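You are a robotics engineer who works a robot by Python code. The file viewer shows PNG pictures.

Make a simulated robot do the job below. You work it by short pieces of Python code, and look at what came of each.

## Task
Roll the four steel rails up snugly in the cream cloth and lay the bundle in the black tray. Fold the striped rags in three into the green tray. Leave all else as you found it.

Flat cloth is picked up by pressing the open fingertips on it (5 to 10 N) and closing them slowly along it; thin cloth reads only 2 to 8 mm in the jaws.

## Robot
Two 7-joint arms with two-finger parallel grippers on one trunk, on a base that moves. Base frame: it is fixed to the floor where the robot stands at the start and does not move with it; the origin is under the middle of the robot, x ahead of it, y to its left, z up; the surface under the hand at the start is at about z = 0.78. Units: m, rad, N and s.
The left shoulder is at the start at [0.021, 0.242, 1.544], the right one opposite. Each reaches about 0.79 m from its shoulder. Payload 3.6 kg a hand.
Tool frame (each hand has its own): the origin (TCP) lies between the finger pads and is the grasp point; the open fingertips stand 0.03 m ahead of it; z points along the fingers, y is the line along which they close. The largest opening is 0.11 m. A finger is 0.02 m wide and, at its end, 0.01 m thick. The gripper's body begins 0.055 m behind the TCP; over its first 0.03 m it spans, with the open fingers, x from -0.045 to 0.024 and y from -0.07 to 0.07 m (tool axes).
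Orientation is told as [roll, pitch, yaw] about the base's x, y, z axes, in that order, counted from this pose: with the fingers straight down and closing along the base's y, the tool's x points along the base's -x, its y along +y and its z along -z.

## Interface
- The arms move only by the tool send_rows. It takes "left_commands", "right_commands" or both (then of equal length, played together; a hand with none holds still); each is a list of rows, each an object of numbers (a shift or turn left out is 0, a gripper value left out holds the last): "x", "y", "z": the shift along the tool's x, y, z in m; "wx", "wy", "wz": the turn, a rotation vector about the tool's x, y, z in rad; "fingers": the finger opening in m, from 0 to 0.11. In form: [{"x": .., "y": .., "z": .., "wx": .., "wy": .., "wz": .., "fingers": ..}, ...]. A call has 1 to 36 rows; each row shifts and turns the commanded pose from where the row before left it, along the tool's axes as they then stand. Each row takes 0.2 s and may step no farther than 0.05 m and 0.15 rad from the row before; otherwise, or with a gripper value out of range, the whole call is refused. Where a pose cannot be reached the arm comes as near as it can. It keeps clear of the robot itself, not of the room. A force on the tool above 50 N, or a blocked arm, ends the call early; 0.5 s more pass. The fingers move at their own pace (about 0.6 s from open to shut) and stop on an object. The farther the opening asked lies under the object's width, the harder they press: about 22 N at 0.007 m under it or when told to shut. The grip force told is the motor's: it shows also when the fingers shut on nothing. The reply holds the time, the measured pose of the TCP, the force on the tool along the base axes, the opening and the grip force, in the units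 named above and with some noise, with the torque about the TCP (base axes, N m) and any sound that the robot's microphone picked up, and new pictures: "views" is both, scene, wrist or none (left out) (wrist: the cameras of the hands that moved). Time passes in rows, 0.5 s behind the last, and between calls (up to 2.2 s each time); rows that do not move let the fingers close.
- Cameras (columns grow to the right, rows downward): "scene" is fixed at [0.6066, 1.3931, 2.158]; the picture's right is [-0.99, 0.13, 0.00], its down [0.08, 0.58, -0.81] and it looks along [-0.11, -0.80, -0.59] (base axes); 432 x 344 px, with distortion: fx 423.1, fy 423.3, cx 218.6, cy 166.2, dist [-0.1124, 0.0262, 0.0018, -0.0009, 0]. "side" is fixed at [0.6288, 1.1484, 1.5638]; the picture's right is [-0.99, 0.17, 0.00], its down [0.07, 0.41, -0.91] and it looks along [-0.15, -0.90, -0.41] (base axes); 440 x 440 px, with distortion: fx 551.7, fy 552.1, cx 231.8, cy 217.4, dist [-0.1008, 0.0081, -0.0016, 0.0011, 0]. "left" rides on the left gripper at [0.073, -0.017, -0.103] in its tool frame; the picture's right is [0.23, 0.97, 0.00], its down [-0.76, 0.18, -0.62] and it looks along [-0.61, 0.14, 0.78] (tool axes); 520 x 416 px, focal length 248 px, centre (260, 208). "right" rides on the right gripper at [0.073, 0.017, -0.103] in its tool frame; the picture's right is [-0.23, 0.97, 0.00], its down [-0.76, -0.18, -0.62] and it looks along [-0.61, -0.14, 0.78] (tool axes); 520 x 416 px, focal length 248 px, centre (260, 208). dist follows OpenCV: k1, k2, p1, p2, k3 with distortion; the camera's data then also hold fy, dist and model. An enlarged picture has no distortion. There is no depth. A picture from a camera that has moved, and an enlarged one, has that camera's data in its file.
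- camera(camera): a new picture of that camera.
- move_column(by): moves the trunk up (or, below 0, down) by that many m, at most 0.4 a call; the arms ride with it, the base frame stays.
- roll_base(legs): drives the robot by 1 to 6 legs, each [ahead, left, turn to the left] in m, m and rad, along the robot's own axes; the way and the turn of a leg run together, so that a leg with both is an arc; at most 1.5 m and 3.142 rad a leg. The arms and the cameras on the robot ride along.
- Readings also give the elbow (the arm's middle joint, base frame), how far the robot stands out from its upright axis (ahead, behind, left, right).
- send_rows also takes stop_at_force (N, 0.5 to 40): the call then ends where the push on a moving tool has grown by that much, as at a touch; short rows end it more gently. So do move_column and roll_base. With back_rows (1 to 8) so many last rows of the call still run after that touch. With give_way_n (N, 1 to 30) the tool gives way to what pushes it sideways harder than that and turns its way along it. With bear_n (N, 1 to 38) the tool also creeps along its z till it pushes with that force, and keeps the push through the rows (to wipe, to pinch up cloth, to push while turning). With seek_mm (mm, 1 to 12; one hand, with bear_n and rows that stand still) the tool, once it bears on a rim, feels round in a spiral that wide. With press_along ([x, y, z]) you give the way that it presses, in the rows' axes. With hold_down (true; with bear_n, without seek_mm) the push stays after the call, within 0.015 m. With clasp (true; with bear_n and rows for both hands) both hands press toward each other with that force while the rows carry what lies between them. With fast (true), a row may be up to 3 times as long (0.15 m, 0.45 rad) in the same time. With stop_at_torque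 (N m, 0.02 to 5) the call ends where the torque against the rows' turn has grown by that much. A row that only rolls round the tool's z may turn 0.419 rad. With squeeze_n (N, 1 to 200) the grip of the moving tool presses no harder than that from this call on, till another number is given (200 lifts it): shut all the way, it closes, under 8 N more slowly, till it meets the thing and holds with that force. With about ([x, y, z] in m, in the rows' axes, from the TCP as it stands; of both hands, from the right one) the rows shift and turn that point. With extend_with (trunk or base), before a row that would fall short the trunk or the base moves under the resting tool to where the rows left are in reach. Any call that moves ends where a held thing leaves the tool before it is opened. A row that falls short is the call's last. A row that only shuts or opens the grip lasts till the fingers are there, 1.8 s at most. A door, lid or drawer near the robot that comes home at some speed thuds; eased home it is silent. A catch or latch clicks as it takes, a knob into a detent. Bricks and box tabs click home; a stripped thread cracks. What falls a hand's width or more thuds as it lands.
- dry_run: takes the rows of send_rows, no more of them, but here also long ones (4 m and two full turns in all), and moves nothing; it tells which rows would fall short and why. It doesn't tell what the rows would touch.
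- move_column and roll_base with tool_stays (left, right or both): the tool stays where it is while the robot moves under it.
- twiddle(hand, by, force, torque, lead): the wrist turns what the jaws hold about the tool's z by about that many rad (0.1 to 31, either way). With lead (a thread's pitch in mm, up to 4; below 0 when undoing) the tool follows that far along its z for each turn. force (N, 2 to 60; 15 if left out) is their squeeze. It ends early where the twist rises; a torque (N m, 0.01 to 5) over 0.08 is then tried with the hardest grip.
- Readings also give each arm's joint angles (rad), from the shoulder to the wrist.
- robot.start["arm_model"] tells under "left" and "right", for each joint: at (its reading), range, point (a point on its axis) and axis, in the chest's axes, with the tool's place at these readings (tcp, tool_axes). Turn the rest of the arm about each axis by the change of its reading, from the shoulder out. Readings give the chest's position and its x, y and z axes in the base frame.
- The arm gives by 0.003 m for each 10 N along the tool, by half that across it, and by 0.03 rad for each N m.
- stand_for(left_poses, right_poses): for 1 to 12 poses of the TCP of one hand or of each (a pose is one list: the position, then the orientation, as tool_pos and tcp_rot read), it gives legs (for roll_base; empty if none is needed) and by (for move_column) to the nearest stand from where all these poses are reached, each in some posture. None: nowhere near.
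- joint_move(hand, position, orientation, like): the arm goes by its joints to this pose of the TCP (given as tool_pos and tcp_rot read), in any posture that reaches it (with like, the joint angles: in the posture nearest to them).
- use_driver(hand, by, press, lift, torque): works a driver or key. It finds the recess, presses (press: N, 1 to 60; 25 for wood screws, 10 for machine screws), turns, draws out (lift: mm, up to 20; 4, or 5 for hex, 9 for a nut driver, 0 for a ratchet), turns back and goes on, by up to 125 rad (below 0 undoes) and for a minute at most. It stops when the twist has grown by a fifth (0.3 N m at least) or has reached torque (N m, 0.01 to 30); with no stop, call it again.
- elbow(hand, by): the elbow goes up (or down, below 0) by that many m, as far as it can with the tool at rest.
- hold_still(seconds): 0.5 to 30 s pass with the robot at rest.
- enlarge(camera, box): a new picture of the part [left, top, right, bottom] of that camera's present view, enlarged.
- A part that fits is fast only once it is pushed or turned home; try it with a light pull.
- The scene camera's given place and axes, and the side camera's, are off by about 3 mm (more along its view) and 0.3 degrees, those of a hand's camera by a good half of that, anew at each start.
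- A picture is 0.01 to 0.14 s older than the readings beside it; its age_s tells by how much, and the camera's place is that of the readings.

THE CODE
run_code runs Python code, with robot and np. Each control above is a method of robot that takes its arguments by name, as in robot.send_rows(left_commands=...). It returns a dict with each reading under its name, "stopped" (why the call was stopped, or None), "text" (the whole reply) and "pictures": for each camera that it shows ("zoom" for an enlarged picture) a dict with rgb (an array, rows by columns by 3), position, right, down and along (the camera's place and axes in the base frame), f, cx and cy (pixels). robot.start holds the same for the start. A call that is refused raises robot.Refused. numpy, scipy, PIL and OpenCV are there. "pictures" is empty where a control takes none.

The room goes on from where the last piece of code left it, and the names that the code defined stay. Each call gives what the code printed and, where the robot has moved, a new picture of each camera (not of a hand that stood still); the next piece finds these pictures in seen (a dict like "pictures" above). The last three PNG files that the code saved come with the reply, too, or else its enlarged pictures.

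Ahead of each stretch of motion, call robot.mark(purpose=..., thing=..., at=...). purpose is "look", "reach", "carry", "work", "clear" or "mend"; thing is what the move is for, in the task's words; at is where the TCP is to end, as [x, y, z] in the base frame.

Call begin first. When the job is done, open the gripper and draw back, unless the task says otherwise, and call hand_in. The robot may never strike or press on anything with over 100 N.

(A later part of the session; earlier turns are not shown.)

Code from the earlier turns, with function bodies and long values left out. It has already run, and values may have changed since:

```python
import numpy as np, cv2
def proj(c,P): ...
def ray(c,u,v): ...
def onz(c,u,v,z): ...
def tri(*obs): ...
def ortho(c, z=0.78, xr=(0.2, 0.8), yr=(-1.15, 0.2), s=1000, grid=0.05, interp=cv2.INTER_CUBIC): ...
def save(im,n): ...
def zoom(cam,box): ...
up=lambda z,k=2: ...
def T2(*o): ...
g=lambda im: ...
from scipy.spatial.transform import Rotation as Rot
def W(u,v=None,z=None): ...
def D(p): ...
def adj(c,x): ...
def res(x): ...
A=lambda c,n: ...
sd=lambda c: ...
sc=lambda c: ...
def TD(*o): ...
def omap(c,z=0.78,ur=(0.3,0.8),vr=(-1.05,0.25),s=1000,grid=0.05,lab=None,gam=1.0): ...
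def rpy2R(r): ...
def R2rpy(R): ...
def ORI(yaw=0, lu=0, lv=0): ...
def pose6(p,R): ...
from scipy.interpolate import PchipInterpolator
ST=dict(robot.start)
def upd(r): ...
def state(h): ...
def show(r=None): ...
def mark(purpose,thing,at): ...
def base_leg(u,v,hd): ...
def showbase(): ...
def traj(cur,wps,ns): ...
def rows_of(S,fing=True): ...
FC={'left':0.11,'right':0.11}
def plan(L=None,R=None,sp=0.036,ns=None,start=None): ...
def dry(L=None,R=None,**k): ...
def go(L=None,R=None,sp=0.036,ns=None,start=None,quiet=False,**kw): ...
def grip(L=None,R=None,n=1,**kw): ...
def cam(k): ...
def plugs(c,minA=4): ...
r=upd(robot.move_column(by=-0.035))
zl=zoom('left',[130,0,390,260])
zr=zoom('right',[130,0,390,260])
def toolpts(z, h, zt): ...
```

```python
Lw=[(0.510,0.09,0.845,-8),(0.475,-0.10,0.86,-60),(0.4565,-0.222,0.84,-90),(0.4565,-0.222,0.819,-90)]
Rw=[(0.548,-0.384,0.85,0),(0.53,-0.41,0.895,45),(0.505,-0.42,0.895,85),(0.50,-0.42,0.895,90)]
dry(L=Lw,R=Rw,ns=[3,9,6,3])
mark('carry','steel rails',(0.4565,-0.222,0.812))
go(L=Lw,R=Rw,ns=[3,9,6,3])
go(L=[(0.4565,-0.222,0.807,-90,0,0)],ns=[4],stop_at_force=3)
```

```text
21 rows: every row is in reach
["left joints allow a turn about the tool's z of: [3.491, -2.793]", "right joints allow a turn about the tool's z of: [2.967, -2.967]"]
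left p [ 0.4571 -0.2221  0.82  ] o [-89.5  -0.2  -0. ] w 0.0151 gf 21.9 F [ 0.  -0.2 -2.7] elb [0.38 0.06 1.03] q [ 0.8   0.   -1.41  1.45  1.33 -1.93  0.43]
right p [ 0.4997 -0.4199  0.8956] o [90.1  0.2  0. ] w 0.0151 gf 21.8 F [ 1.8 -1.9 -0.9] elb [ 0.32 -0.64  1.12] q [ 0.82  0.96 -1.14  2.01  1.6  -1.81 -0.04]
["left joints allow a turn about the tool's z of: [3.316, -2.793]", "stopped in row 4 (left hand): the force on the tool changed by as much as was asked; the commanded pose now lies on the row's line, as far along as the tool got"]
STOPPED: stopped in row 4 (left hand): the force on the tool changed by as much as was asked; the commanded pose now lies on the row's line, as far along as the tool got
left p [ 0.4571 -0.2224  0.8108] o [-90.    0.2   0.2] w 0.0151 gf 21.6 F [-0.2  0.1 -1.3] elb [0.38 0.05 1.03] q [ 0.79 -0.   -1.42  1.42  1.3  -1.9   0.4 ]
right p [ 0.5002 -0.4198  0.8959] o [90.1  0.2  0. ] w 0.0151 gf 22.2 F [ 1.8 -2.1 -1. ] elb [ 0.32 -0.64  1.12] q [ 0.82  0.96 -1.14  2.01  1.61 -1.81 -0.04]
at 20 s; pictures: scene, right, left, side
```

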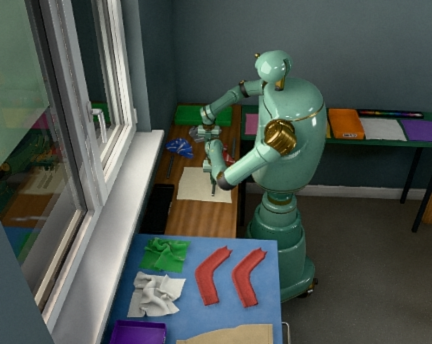

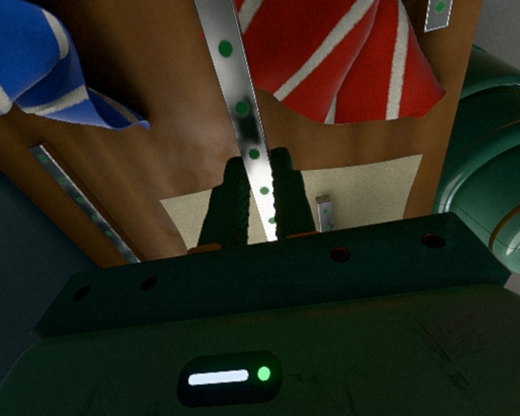

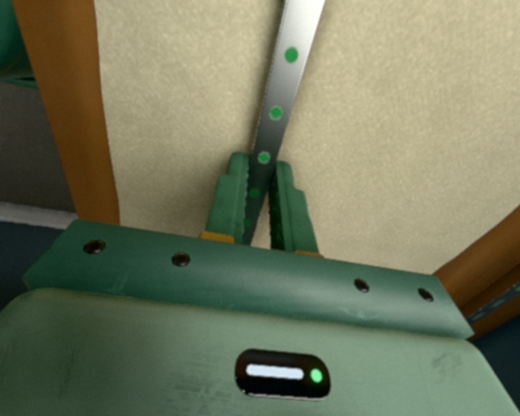

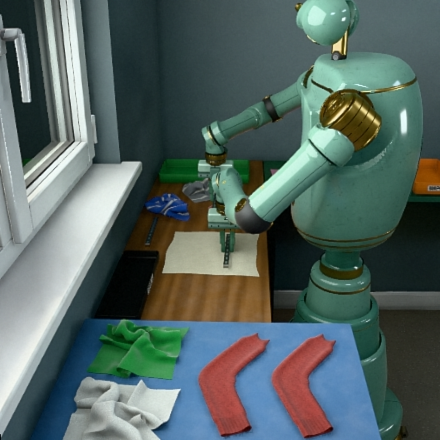

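```python
mark('clear','steel rails',(0.42,-0.02,0.90))
grip(L=0.025)
mark('carry','steel rails',(0.487,-0.222,0.83))
go(L=[(0.457,-0.218,0.845,-90,0,0),(0.44,-0.10,0.885),(0.42,-0.02,0.89),(0.42,-0.015,0.89)],R=[(0.50,-0.419,0.895,90,0,0),(0.494,-0.35,0.885),(0.488,-0.24,0.855),(0.487,-0.222,0.83)],ns=[3,4,4,3])
zr=zoom('right',[100,0,420,256]); save(up(zr),'a.png')
def plugs_at(z,zz,minA=20): return np.array([list(D(onz(z,u,v,zz))[:2])+[u,v] for u,v,a in plugs(z,minA)])
print(plugs_at(zr,0.790))
print(toolpts(zr,'right',0.022))
zs1=zoom('side',[180,200,280,300]); save(up(zs1),'b.png')
```

```text
grip 0.0252 0.1 0.0151 22.0 None
["left joints allow a turn about the tool's z of: [3.491, -2.443]", "right joints allow a turn about the tool's z of: [3.142, -3.316]"]
left p [ 0.4209 -0.0145  0.8887] o [-90.    0.   -0.3] w 0.0252 gf 0.0 F [-0.1  0.2  0.1] elb [0.34 0.27 1.07] q [ 0.78  0.7  -1.31  2.2   1.54 -2.04  0.48]
right p [ 0.4869 -0.2221  0.8303] o [90.1  0.3 -0.1] w 0.0151 gf 22.6 F [ 1.5 -2.2 -1. ] elb [ 0.38 -0.49  1.04] q [ 0.82  0.39 -1.35  1.74  1.4  -1.9   0.3 ]
[[  0.4545  -0.2864 321.4729  37.6264]
 [  0.4902  -0.2844 204.0161  79.3194]
 [  0.4902  -0.2556 230.2192 175.8344]
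 [  0.4542  -0.2358 341.0902 207.8317]
 [  0.4542  -0.2106 347.7597 268.539 ]
 [  0.4898  -0.1982 267.1417 310.0167]
 [  0.4541  -0.1854 353.584  318.5504]
 [  0.4901  -0.1697 279.6081 358.7027]
 [  0.454   -0.1602 358.3372 360.6047]]
[[-0.0365 -0.0006]
 [-0.0116 -0.0003]
 [ 0.0385 -0.0004]
 [ 0.0636 -0.0004]]
at 24 s; pictures: scene, right, left, side, a.png, b.png
```

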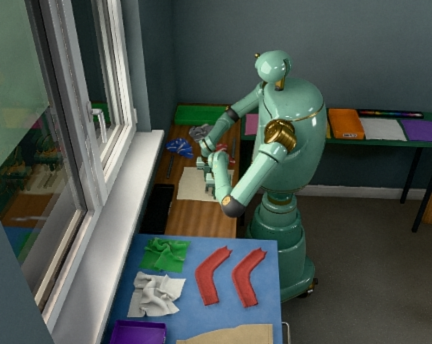

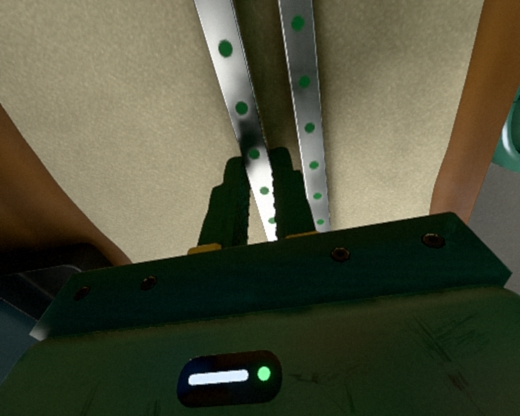

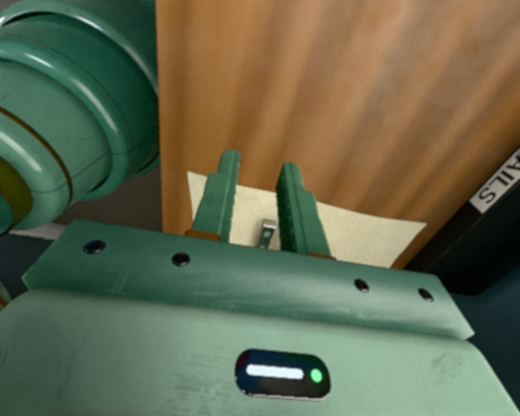

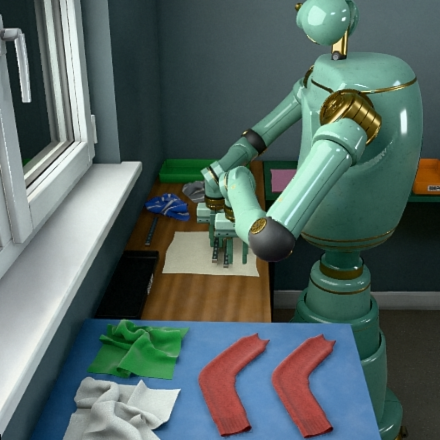

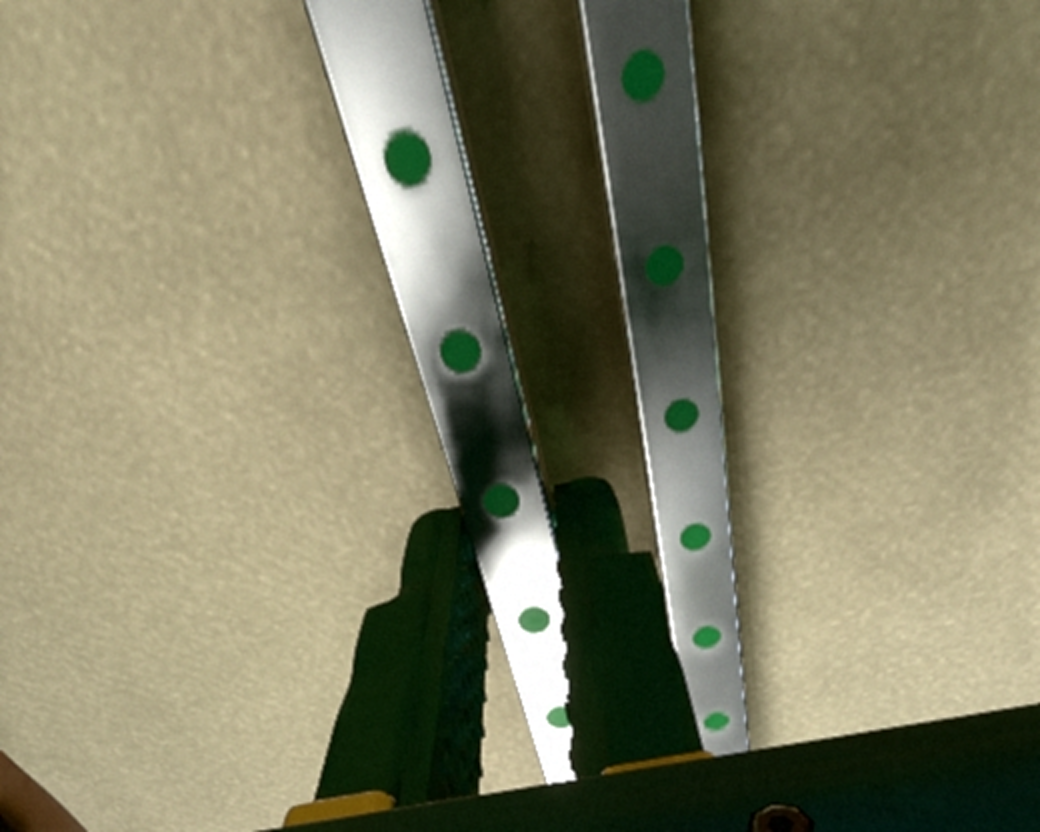

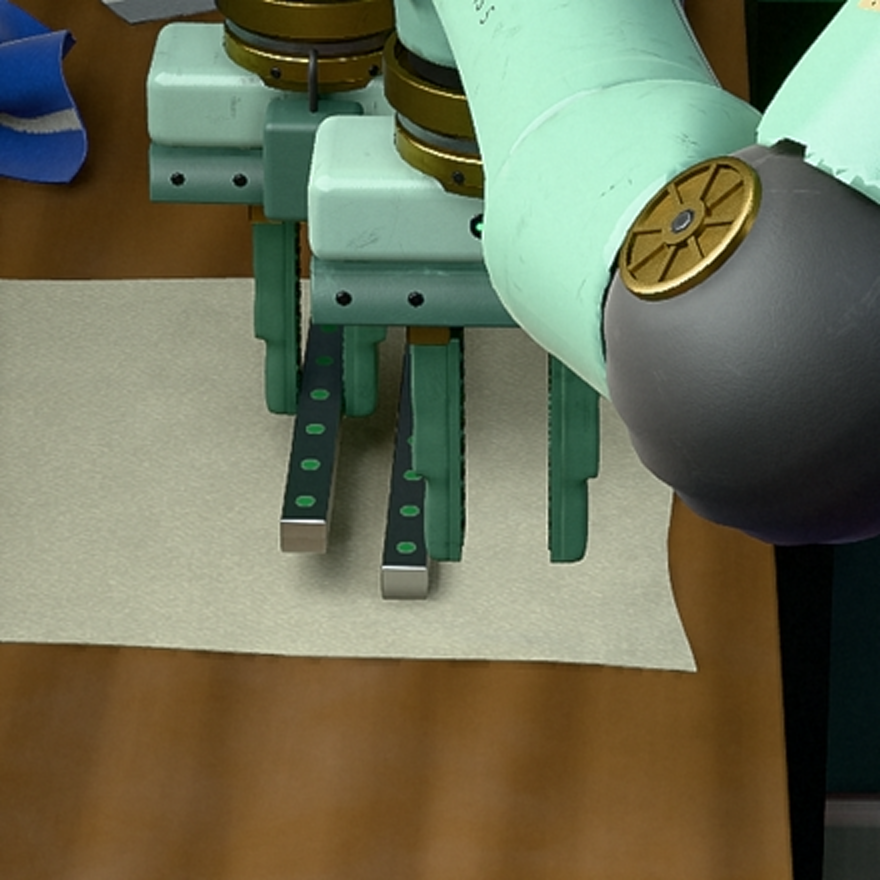

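```python
mark('carry','steel rails',(0.4828,-0.222,0.812))
go(R=[(0.4828,-0.222,0.823,90,0,0),(0.4828,-0.222,0.819)],ns=[2,1],quiet=True)
go(R=[(0.4828,-0.222,0.808,90,0,0)],ns=[4],stop_at_force=3)
ZR_cl=state('right')[2]
mark('clear','steel rails',(0.4828,-0.222,0.85))
grip(R=0.0195)
zr=zoom('right',[100,0,420,256]); print(plugs_at(zr,0.791))
mark('reach','steel rails',(0.369,-0.557,0.86))
go(R=[(0.4828,-0.223,0.845,90,0,0,0.0195),(0.45,-0.36,0.895,90,0,0,0.024),(0.375,-0.54,0.885),(0.369,-0.557,0.86)],ns=[3,5,5,3])
zr=zoom('right',[100,0,420,256]); save(up(zr),'a.png'); print(plugs_at(zr,0.7905))
```

```text
["right joints allow a turn about the tool's z of: [2.793, -3.316]"]
["right joints allow a turn about the tool's z of: [3.142, -3.316]", "stopped in row 4 (right hand): the force on the tool changed by as much as was asked; the commanded pose now lies on the row's line, as far along as the tool got"]
STOPPED: stopped in row 4 (right hand): the force on the tool changed by as much as was asked; the commanded pose now lies on the row's line, as far along as the tool got
left p [ 0.4208 -0.0145  0.8888] o [-90.    0.   -0.4] w 0.0252 gf 0.1 F [ 0.   0.  -0.1] elb [0.34 0.27 1.07] q [ 0.78  0.7  -1.31  2.2   1.54 -2.04  0.48]
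right p [ 0.4825 -0.2215  0.813 ] o [89.8  0.1  0.2] w 0.0151 gf 22.0 F [-0.4 -0.3 -1.9] elb [ 0.37 -0.49  1.04] q [ 0.79  0.38 -1.35  1.7   1.35 -1.84  0.26]
grip 0.0252 0.0 0.0191 0.1 None
[[  0.4829  -0.2853 205.1257  78.08  ]
 [  0.4503  -0.2113 356.2676 289.9595]
 [  0.4831  -0.2099 268.1911 310.3862]
 [  0.4503  -0.1862 361.6955 342.3421]
 [  0.483   -0.185  281.6395 358.907 ]]
["right joints allow a turn about the tool's z of: [3.316, -2.443]"]
left p [ 0.4207 -0.0147  0.8889] o [-90.    0.   -0.3] w 0.0252 gf 0.1 F [ 0.1  0.1 -0.1] elb [0.34 0.27 1.07] q [ 0.78  0.7  -1.31  2.2   1.54 -2.04  0.48]
right p [ 0.3689 -0.5581  0.8599] o [90.1 -0.1 -0. ] w 0.022 gf 0.1 F [-0.1 -0.2 -0.1] elb [ 0.2  -0.71  1.23] q [ 0.51  1.53 -1.24  2.18  1.3  -1.12 -0.43]
[[  0.3681  -0.6173 225.4537  77.0196]
 [  0.3684  -0.5923 242.485  149.81  ]
 [  0.3686  -0.5673 256.6069 209.8588]
 [  0.3687  -0.5422 268.6512 260.5465]
 [  0.369   -0.517  278.65   303.8333]
 [  0.3691  -0.4919 287.5667 340.9444]
 [  0.3694  -0.4668 295.1061 373.4091]]
at 31 s; pictures: scene, right, side, a.png
```

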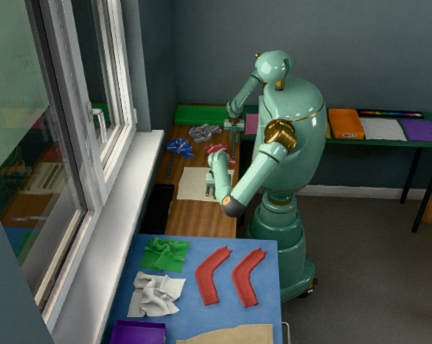

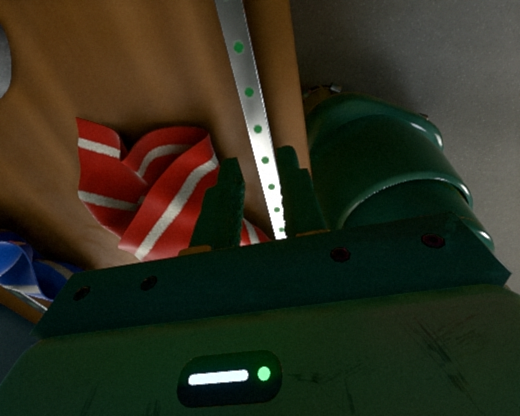

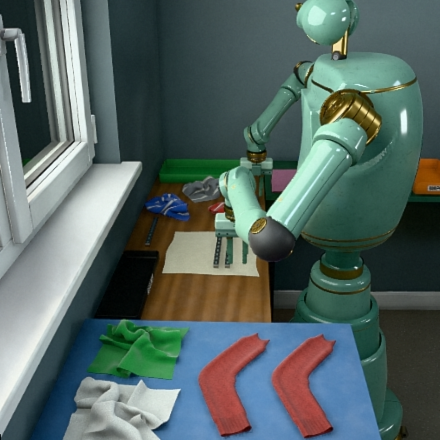

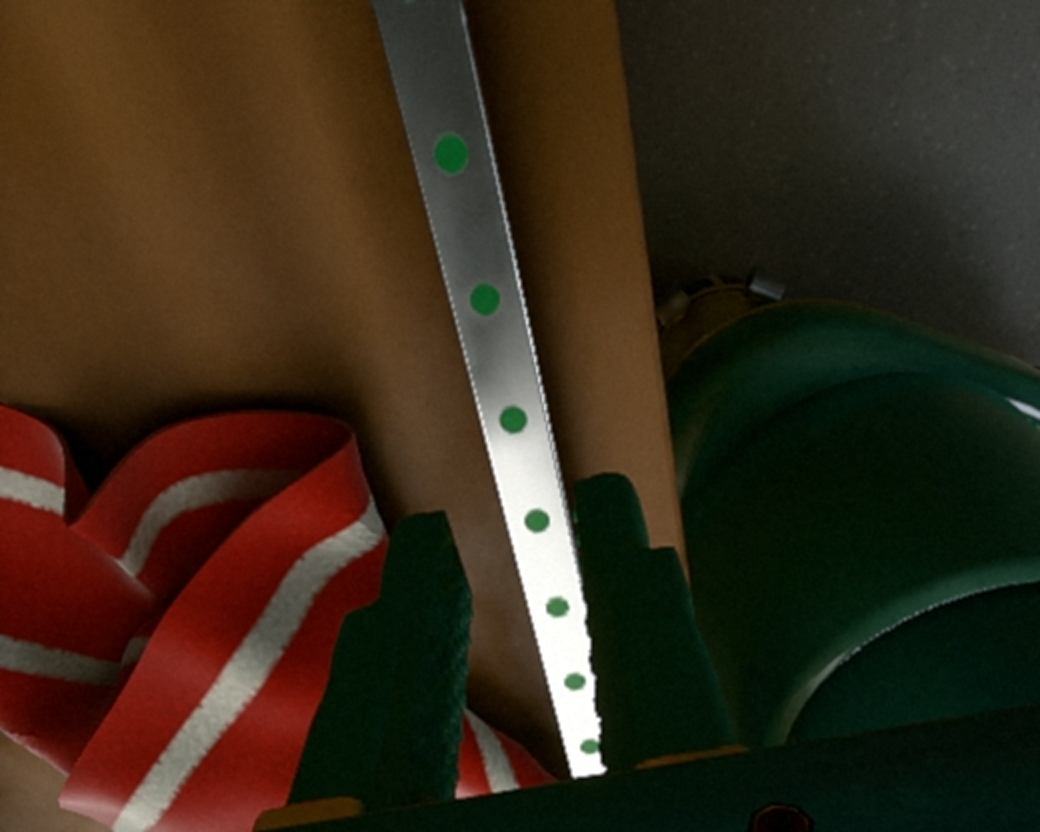

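```python
zs2=zoom('side',[180,200,280,300]); save(up(zs2),'a.png')
for z in(zs1,zs2): print(plugs_at(sd(z),0.7915,8))
print(state('right'))
```

```text
[[  0.4949  -0.5027 173.9     48.8333]
 [  0.3388  -0.4754 371.0947  64.803 ]
 [  0.5115  -0.4229 146.2366  90.4136]
 [  0.4382  -0.3834 240.3    113.4   ]
 [  0.4749  -0.3521 189.25   130.8333]
 [  0.4774  -0.2675 179.6944 182.5226]
 [  0.4898  -0.2441 160.     197.45  ]
 [  0.4899  -0.2184 157.619  214.5   ]
 [  0.49    -0.1924 155.     232.26  ]
 [  0.4898  -0.166  152.7745 250.8137]
 [  0.4546  -0.1604 205.     255.5   ]
 [  0.4548  -0.1354 202.9286 273.7857]]
[[  0.3388  -0.4756 371.1237  64.7222]
 [  0.4379  -0.3843 240.75   112.9   ]
 [  0.471   -0.3528 194.5833 130.5   ]
 [  0.4143  -0.313  270.3333 155.1667]
 [  0.405   -0.2995 282.9444 163.6111]
 [  0.4829  -0.2849 173.3205 171.4231]
 [  0.483   -0.2598 171.025  187.35  ]
 [  0.4833  -0.2349 168.5    203.6026]
 [  0.4833  -0.2098 166.425  220.45  ]
 [  0.4837  -0.1845 163.593  237.8488]
 [  0.4836  -0.1596 161.381  255.5   ]
 [  0.4839  -0.1343 158.5652 273.9348]]
[ 0.3689 -0.5581  0.8599 90.0952 -0.1146 -0.0002  0.022 ]
at 31 s; pictures: a.png
```

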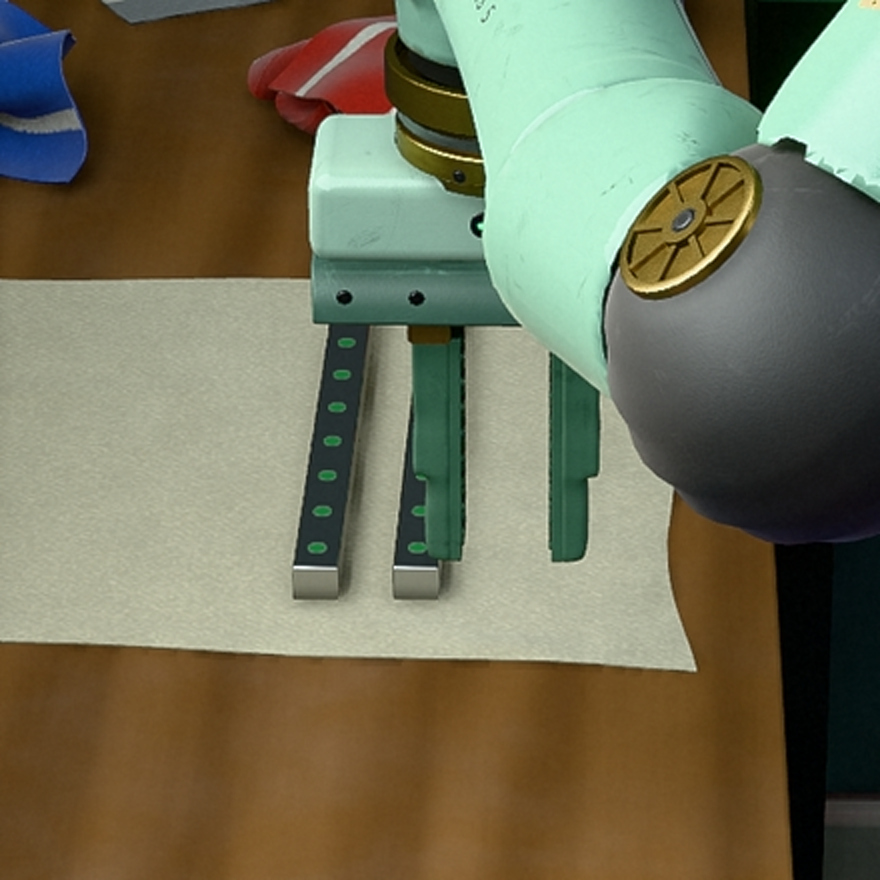

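```python
mark('reach','steel rails',(0.3685,-0.555,0.8125))
go(R=[(0.3683,-0.555,0.835,89.5,0,0),(0.3683,-0.555,0.8128)],ns=[2,3],quiet=True)
grip(R=0.0); zpick=state('right')[2]; print(zpick)
zr=zoom('right',[100,0,420,256]); print(toolpts(zr,'right',0.022))
mark('carry','steel rails',(0.45,-0.222,0.826))
go(R=[(0.369,-0.553,0.86,89.5,0,0),(0.40,-0.44,0.89,90),(0.445,-0.26,0.87),(0.4495,-0.2225,0.838)],ns=[3,4,5,4])
zr=zoom('right',[100,0,420,256]); save(up(zr),'a.png'); print(plugs_at(zr,0.791)); print(toolpts(zr,'right',0.022))
```

```text
["right joints allow a turn about the tool's z of: [3.316, -2.618]"]
grip 0.0252 0.2 0.0151 21.9 None
0.8132
[[-0.0374 -0.0007]
 [-0.0124 -0.0003]]
["right joints allow a turn about the tool's z of: [2.618, -3.491]"]
left p [ 0.4209 -0.0146  0.8888] o [-90.    0.   -0.4] w 0.0252 gf 0.1 F [-0.3  0.4  0.1] elb [0.34 0.27 1.07] q [ 0.78  0.7  -1.31  2.2   1.54 -2.04  0.49]
right p [ 0.4501 -0.2219  0.8381] o [89.7  0.4 -0.1] w 0.0151 gf 21.5 F [ 0.  -0.1 -2.6] elb [ 0.37 -0.5   1.04] q [ 0.78  0.42 -1.37  1.88  1.4  -1.97  0.44]
[[  0.4832  -0.3091  80.5037   6.8643]
 [  0.4537  -0.2823 206.8087  85.0414]
 [  0.483   -0.285  118.3885 100.2695]
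 [  0.4538  -0.2524 232.3581 179.171 ]
 [  0.483   -0.2599 149.2443 177.6534]
 [  0.4831  -0.2349 174.0495 240.482 ]
 [  0.4829  -0.2096 195.2816 292.7644]
 [  0.4541  -0.1925 268.1475 311.8033]
 [  0.4548  -0.1624 280.226  360.4041]]
[[-0.0375 -0.0005]
 [-0.0124 -0.0001]
 [ 0.0376 -0.0001]
 [ 0.0624 -0.0002]]
at 36 s; pictures: scene, right, side, a.png
```

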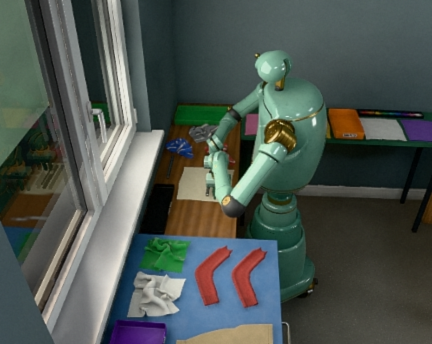

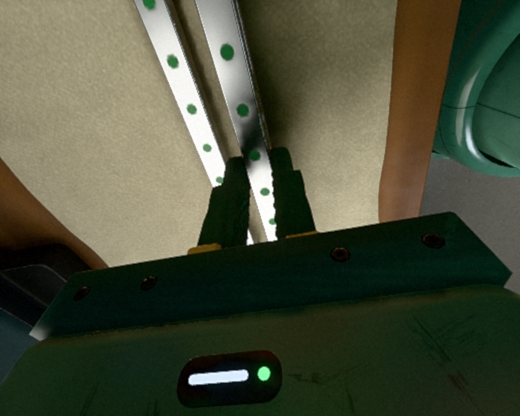

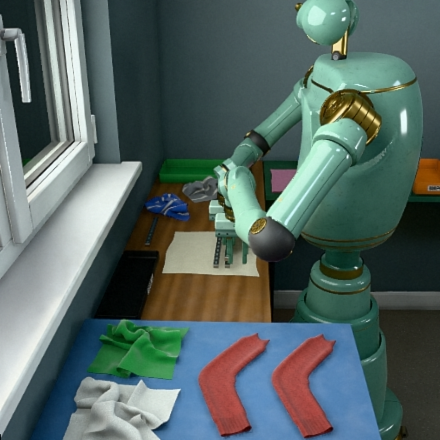

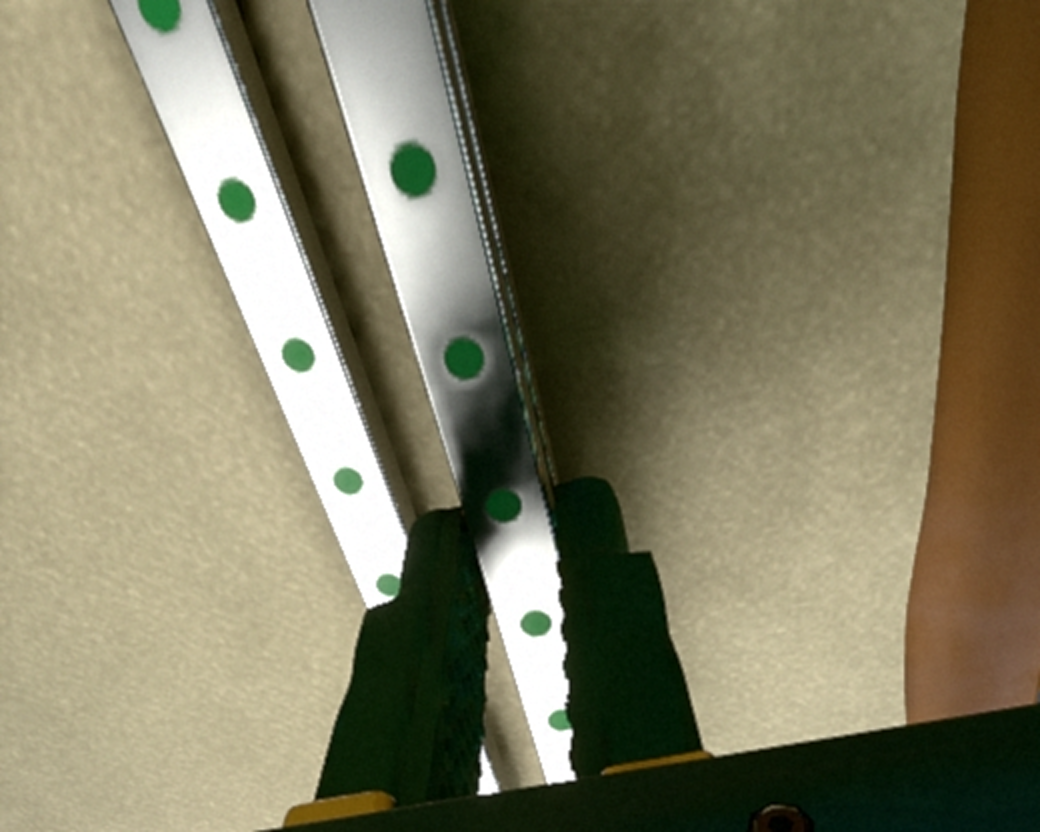

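```python
mark('carry','steel rails',(0.45,-0.222,0.826))
go(R=[(0.4499,-0.2225,0.8205,90,0,0)],ns=[5],stop_at_force=3)
mark('clear','steel rails',(0.45,-0.2225,0.86))
grip(R=0.021)
Rw=[(0.45,-0.224,0.858,90,0,0,0.021),(0.56,-0.33,0.885,91,1,10,0.026),(0.685,-0.372,0.862,91,2,20),(0.7045,-0.37,0.845,91,2,20)]
dry(R=Rw+[(0.705,-0.357,0.813)])
```

```text
["right joints allow a turn about the tool's z of: [2.967, -3.491]", "stopped in row 5 (right hand): the force on the tool changed by as much as was asked; the commanded pose now lies on the row's line, as far along as the tool got"]
STOPPED: stopped in row 5 (right hand): the force on the tool changed by as much as was asked; the commanded pose now lies on the row's line, as far along as the tool got
left p [ 0.4208 -0.0145  0.8888] o [-90.    0.   -0.4] w 0.0252 gf 0.0 F [-0.1  0.3  0. ] elb [0.34 0.27 1.07] q [ 0.78  0.7  -1.31  2.2   1.54 -2.04  0.48]
right p [ 0.4503 -0.2223  0.8265] o [90.  -0.1 -0.1] w 0.0151 gf 22.1 F [ 0.1  0.  -1.4] elb [ 0.36 -0.5   1.03] q [ 0.77  0.41 -1.37  1.84  1.37 -1.93  0.39]
grip 0.0252 0.1 0.0212 0.1 None
12 rows: every row is in reach
at 39 s; pictures: scene, right, side
```

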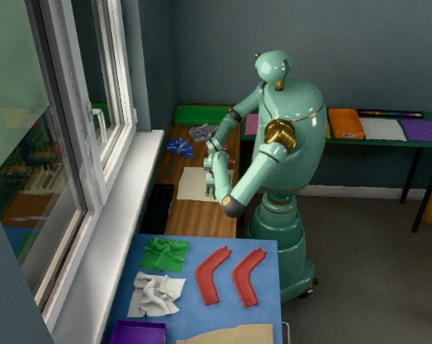

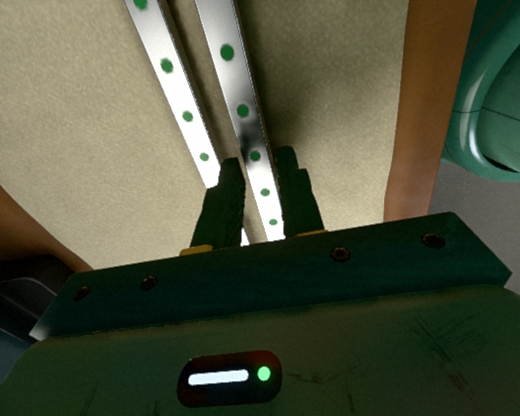

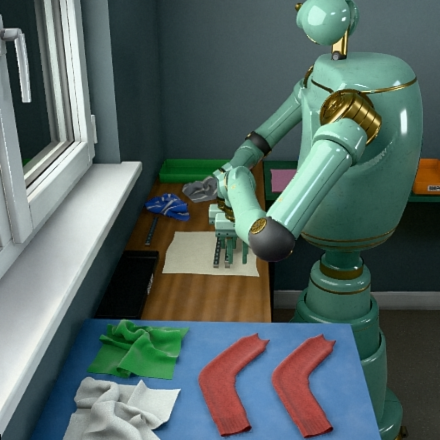

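```python
mark('reach','steel rails',(0.705,-0.357,0.813))
go(R=Rw,ns=[3,5,5,3])
zr=zoom('right',[100,0,420,256]); save(up(zr),'a.png'); print(plugs_at(zr,0.7905))
zs2=zoom('side',[110,110,270,270]); save(up(zs2),'b.png')
```

```text
["right joints allow a turn about the tool's z of: [4.014, -1.92]"]
left p [ 0.4209 -0.0147  0.8888] o [-90.    0.   -0.4] w 0.0252 gf 0.1 F [ 0.1  0.2 -0.2] elb [0.34 0.27 1.07] q [ 0.78  0.7  -1.31  2.2   1.54 -2.04  0.48]
right p [ 0.7045 -0.3693  0.8441] o [91.2  2.  20.2] w 0.0241 gf 0.1 F [ 0.3 -0.3 -0.2] elb [ 0.42 -0.49  1.1 ] q [ 1.01  0.36 -0.92  0.77  1.68 -1.51 -0.98]
[[  0.706   -0.4086 224.7561 103.9756]
 [  0.7053  -0.359  259.1154 224.5989]
 [  0.705   -0.3341 270.6833 264.7   ]
 [  0.7044  -0.3092 280.2105 296.4474]
 [  0.7038  -0.2842 288.14   322.5   ]]
at 42 s; pictures: scene, right, side, a.png, b.png
```

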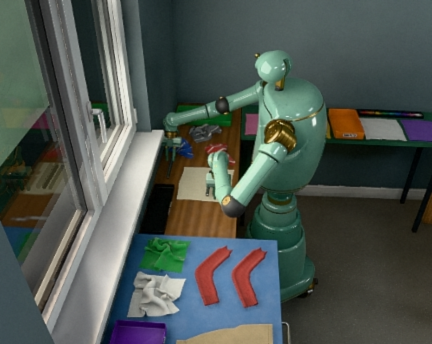

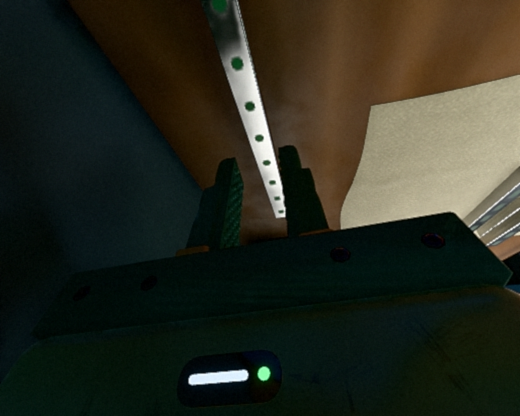

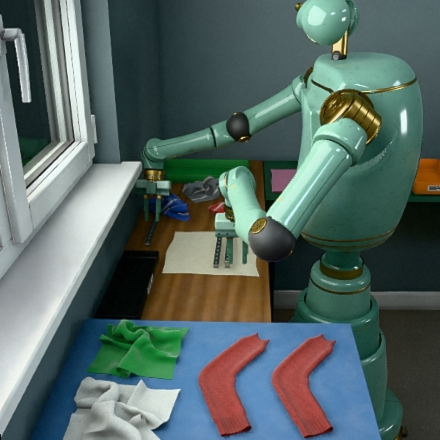

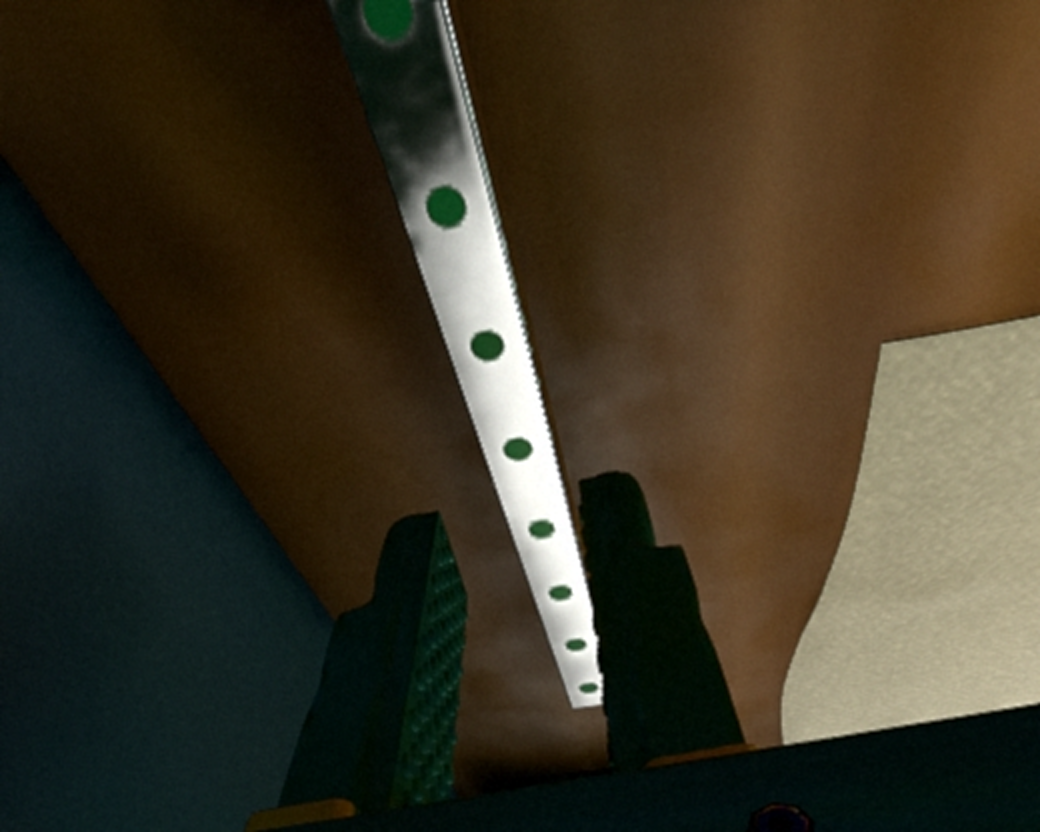

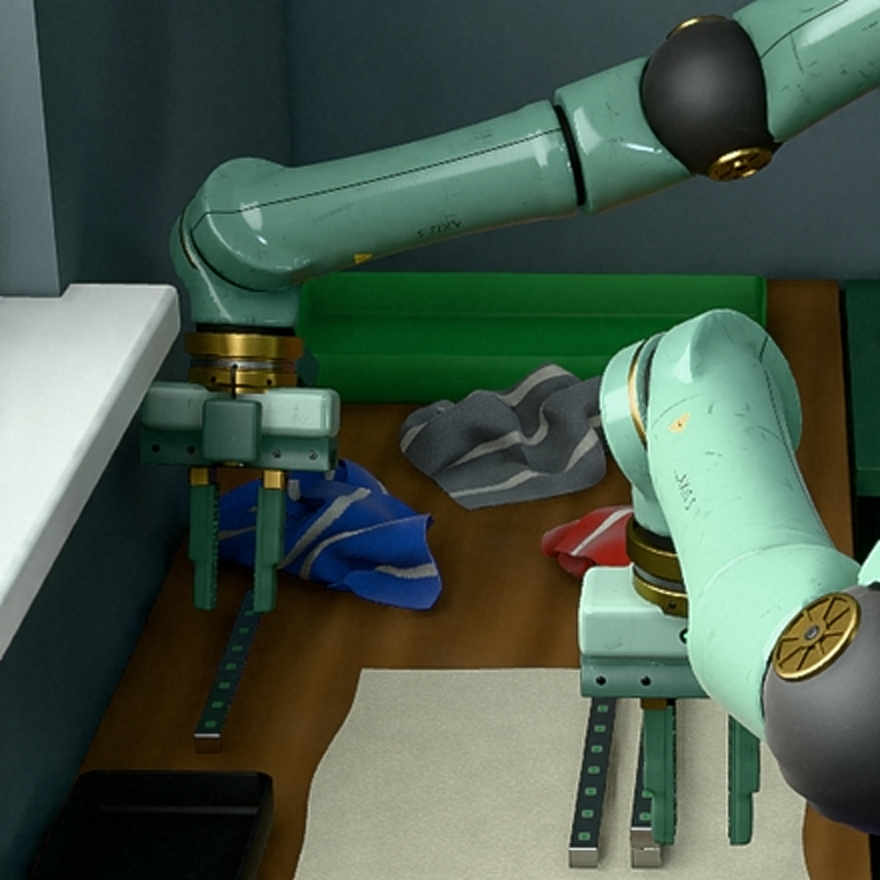

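```python
mark('reach','steel rails',(0.704,-0.3533,0.813))
go(R=[(0.704,-0.3533,0.813,91,1.5,20)],ns=[4],quiet=True)
grip(R=0.0); s0=state('right'); print(s0)
zr=zoom('right',[100,0,420,256]); print(plugs_at(zr,0.790))
mark('carry','steel rails',(0.4838,-0.229,0.826))
go(R=[(0.695,-0.356,0.838,91,1.5,20),(0.60,-0.31,0.862,90.5,1,20),(0.50,-0.24,0.858,90,1,20),(0.4838,-0.229,0.840,90,0.5,20)],ns=[3,4,4,3])
zr=zoom('right',[100,0,420,256]); save(up(zr),'a.png'); print(plugs_at(zr,0.803)); print(plugs_at(zr,0.790+state('right')[2]-s0[2]))
```

```text
["right joints allow a turn about the tool's z of: [4.014, -1.92]"]
grip 0.0252 0.1 0.0151 22.4 None
[ 0.704  -0.3535  0.8135 91.1591  1.2689 20.1476  0.0151]
[[  0.7048  -0.3329 266.8766 298.7338]
 [  0.7047  -0.3079 277.3718 331.9615]]
["right joints allow a turn about the tool's z of: [3.142, -2.967]"]
left p [ 0.4209 -0.0147  0.8888] o [-90.    0.   -0.4] w 0.0252 gf 0.2 F [-0.3  0.   0. ] elb [0.34 0.27 1.07] q [ 0.78  0.7  -1.31  2.2   1.54 -2.04  0.48]
right p [ 0.4837 -0.2276  0.8391] o [89.7  0.6 19.9] w 0.0151 gf 22.2 F [ 0.1 -0.1 -2.7] elb [ 0.33 -0.54  1.03] q [ 0.65  0.55 -1.14  1.85  1.33 -1.53 -0.04]
[[  0.4506  -0.2836 338.137   37.7794]
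 [  0.487   -0.2762 200.882  108.886 ]
 [  0.4507  -0.2584 343.0537 136.8127]
 [  0.4871  -0.2478 230.8776 195.3506]
 [  0.4507  -0.2332 346.2979 205.4067]
 [  0.4875  -0.2192 250.8868 255.3208]
 [  0.4507  -0.208  349.0041 255.5407]
 [  0.4507  -0.1827 351.     294.    ]
 [  0.4872  -0.1909 266.9507 298.5423]
 [  0.4507  -0.1574 352.5185 324.2407]
 [  0.4874  -0.1624 278.0789 331.9211]
 [  0.4506  -0.1323 353.9524 348.5952]]
[[  0.4524  -0.2892 338.137   37.7794]
 [  0.4846  -0.2826 200.882  108.886 ]
 [  0.4525  -0.2669 343.0537 136.8127]
 [  0.4847  -0.2575 230.8776 195.3506]
 [  0.4525  -0.2447 346.2979 205.4067]
 [  0.485   -0.2323 250.8868 255.3208]
 [  0.4525  -0.2224 349.0041 255.5407]
 [  0.4525  -0.2    351.     294.    ]
 [  0.4847  -0.2073 266.9507 298.5423]
 [  0.4525  -0.1777 352.5185 324.2407]
 [  0.4849  -0.1822 278.0789 331.9211]
 [  0.4524  -0.1555 353.9524 348.5952]]
at 47 s; pictures: scene, right, side, a.png
```

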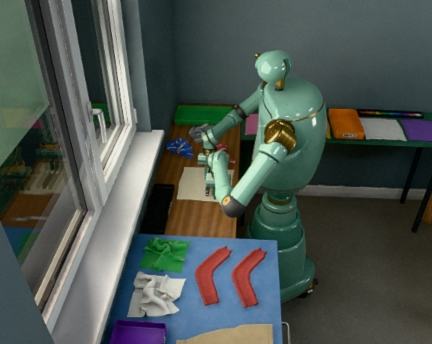

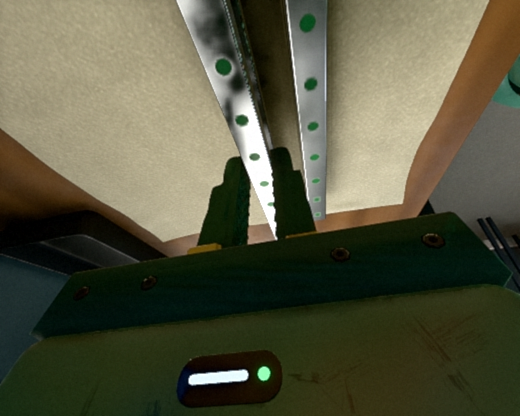

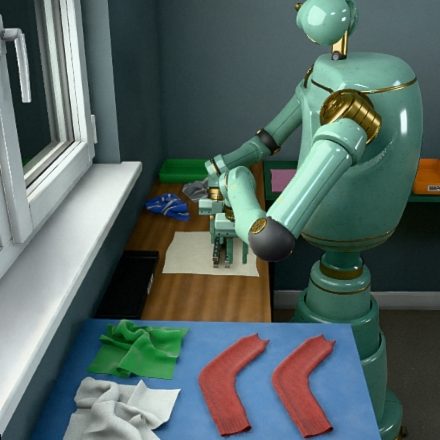

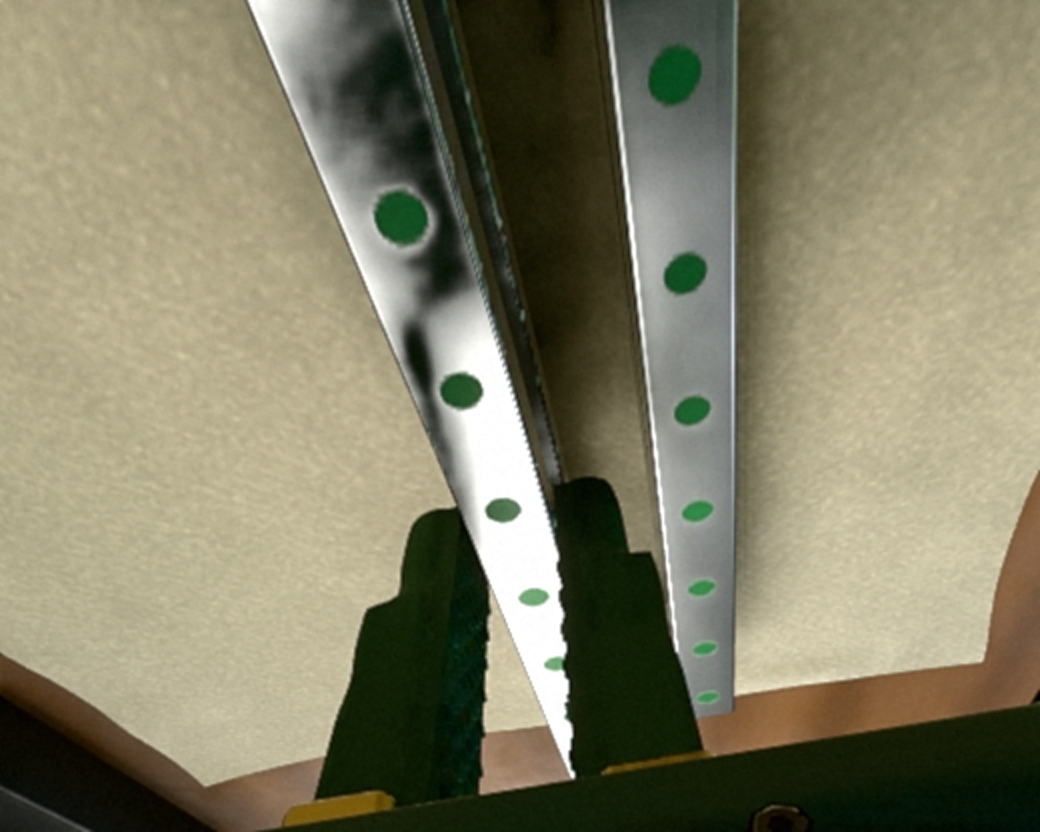

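```python
mark('carry','steel rails',(0.483,-0.2288,0.826))
go(R=[(0.4831,-0.2288,0.8205,90,0.8,20)],ns=[5],stop_at_force=3)
mark('clear','steel rails',(0.48,-0.228,0.85))
grip(R=0.019)
s=state('right')
mark('reach','steel rails',(0.468,-0.222,0.814))
go(R=[(s[0],s[1],0.85,90,0,16,0.019),(0.468,-0.222,0.853,90,0,2,0.064),(0.468,-0.222,0.842,90,0,0,0.064)],ns=[3,4,2])
zr=zoom('right',[100,0,420,256]); save(up(zr),'a.png'); print(plugs_at(zr,0.803))
```

```text
["right joints allow a turn about the tool's z of: [3.316, -2.967]", "stopped in row 5 (right hand): the force on the tool changed by as much as was asked; the commanded pose now lies on the row's line, as far along as the tool got"]
STOPPED: stopped in row 5 (right hand): the force on the tool changed by as much as was asked; the commanded pose now lies on the row's line, as far along as the tool got
left p [ 0.4208 -0.0146  0.8888] o [-90.    0.   -0.4] w 0.0252 gf 0.0 F [-0.   0.2  0.2] elb [0.34 0.26 1.07] q [ 0.78  0.7  -1.31  2.2   1.54 -2.04  0.48]
right p [ 0.484  -0.2283  0.8269] o [89.7  0.7 20. ] w 0.0151 gf 22.1 F [ 0.2  0.  -2.2] elb [ 0.33 -0.54  1.03] q [ 0.63  0.55 -1.14  1.82  1.31 -1.49 -0.08]
grip 0.0252 0.0 0.0191 0.2 None
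["right joints allow a turn about the tool's z of: [2.618, -3.316]"]
left p [ 0.4209 -0.0146  0.8888] o [-90.    0.   -0.4] w 0.0252 gf 0.1 F [-0.2  0.5  0.2] elb [0.34 0.26 1.07] q [ 0.78  0.7  -1.31  2.2   1.54 -2.04  0.48]
right p [ 0.4682 -0.2214  0.8413] o [90.  -0.  -0.3] w 0.0635 gf 0.1 F [-0.3  0.   0. ] elb [ 0.37 -0.49  1.04] q [ 0.8   0.4  -1.34  1.82  1.43 -1.97  0.39]
[[  0.4509  -0.2847 269.7851  57.9046]
 [  0.4848  -0.2841 160.135   91.2945]
 [  0.4509  -0.2595 286.4869 149.1393]
 [  0.4849  -0.2589 188.1466 175.6207]
 [  0.451   -0.2343 299.4109 221.6881]
 [  0.4851  -0.234  210.0333 242.5933]
 [  0.4508  -0.2092 310.3358 280.4776]
 [  0.485   -0.2087 228.7473 297.8871]
 [  0.4508  -0.1841 319.1505 329.1408]
 [  0.4851  -0.1835 243.8134 343.903 ]
 [  0.4509  -0.1588 326.5519 370.3052]
 [  0.4852  -0.1582 256.8478 382.9348]]
at 52 s; pictures: scene, right, side, a.png
```

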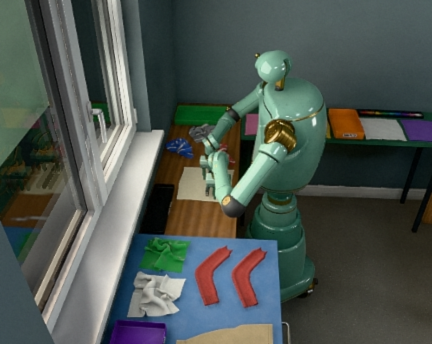

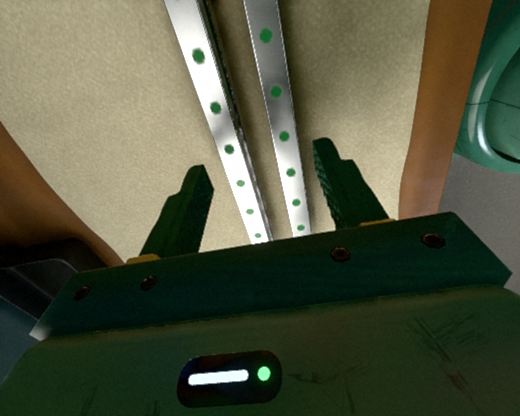

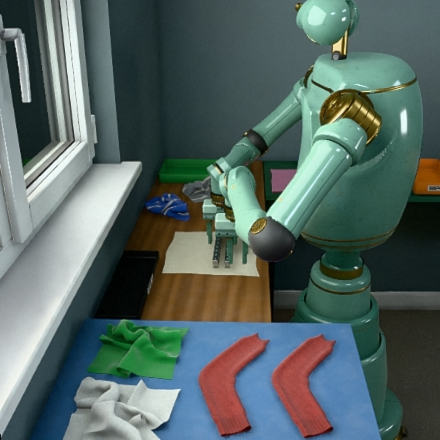

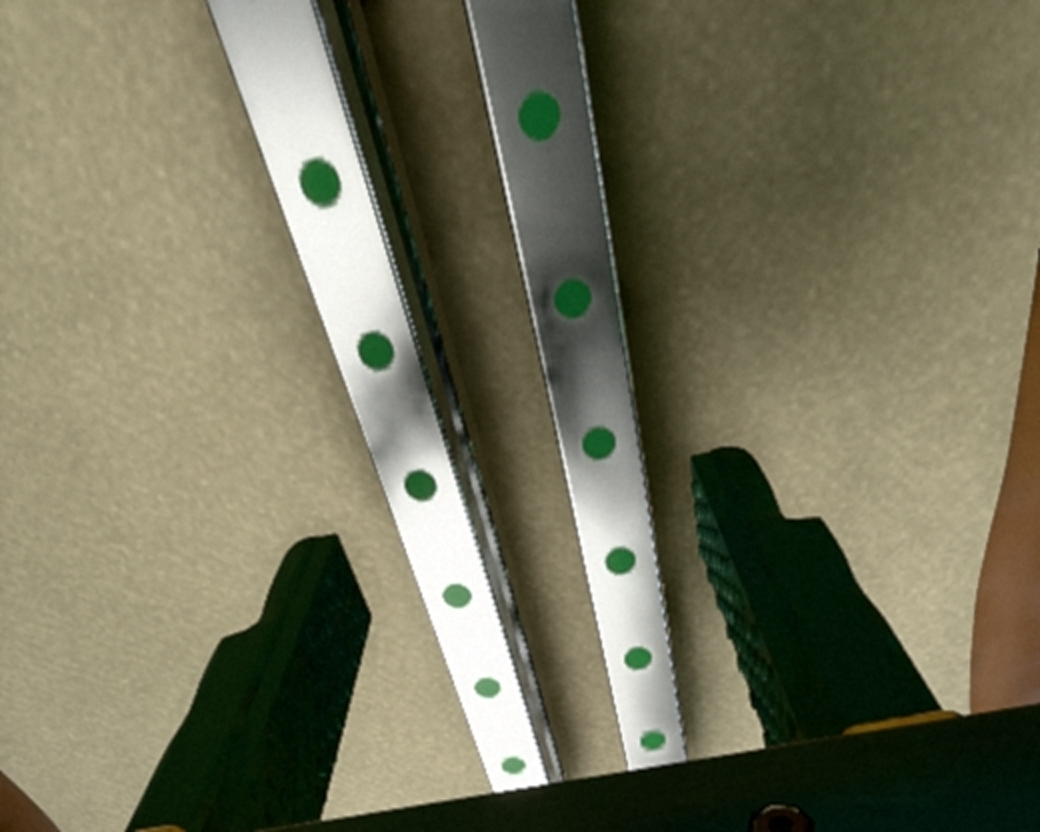

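```python
mark('work','steel rails',(0.469,-0.2215,0.8135))
go(R=[(0.469,-0.2215,0.8135,90,0,0,0.062)],ns=[3],quiet=True)
r=upd(robot.send_rows(right_commands=[{'fingers':float(w)} for w in np.arange(0.054,0.0229,-0.0035)]+[{'fingers':0.023}])); FC['right']=0.023
show(r)
zr=zoom('right',[100,0,420,256]); save(up(zr),'a.png'); print(plugs_at(zr,0.803))
zs2=zoom('side',[170,200,280,310]); save(up(zs2),'b.png')
```

```text
["right joints allow a turn about the tool's z of: [3.142, -3.316]"]
left p [ 0.4207 -0.0145  0.8889] o [-90.    0.   -0.4] w 0.0252 gf 0.1 F [-0.1  0.3  0.1] elb [0.34 0.26 1.07] q [ 0.78  0.7  -1.31  2.2   1.54 -2.04  0.48]
right p [ 0.469  -0.2215  0.8139] o [90.1 -0.1  0.2] w 0.0307 gf 21.9 F [-0.9 -0.2  1.2] elb [ 0.37 -0.49  1.03] q [ 0.76  0.39 -1.35  1.74  1.34 -1.88  0.3 ]
[[  0.4621  -0.2846 230.1784  78.8501]
 [  0.4774  -0.2843 170.1601  97.4407]
 [  0.4622  -0.2597 254.4292 183.1123]
 [  0.4774  -0.259  202.6039 197.9026]
 [  0.4619  -0.2342 274.3835 263.4518]
 [  0.477   -0.2335 228.7    275.1571]
 [  0.4618  -0.2089 289.4048 325.9082]
 [  0.4771  -0.2085 247.7295 334.5984]
 [  0.4617  -0.1837 301.6019 376.1574]
 [  0.477   -0.1833 263.569  383.1897]]
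at 66 s; pictures: scene, right, side, a.png, b.png
```

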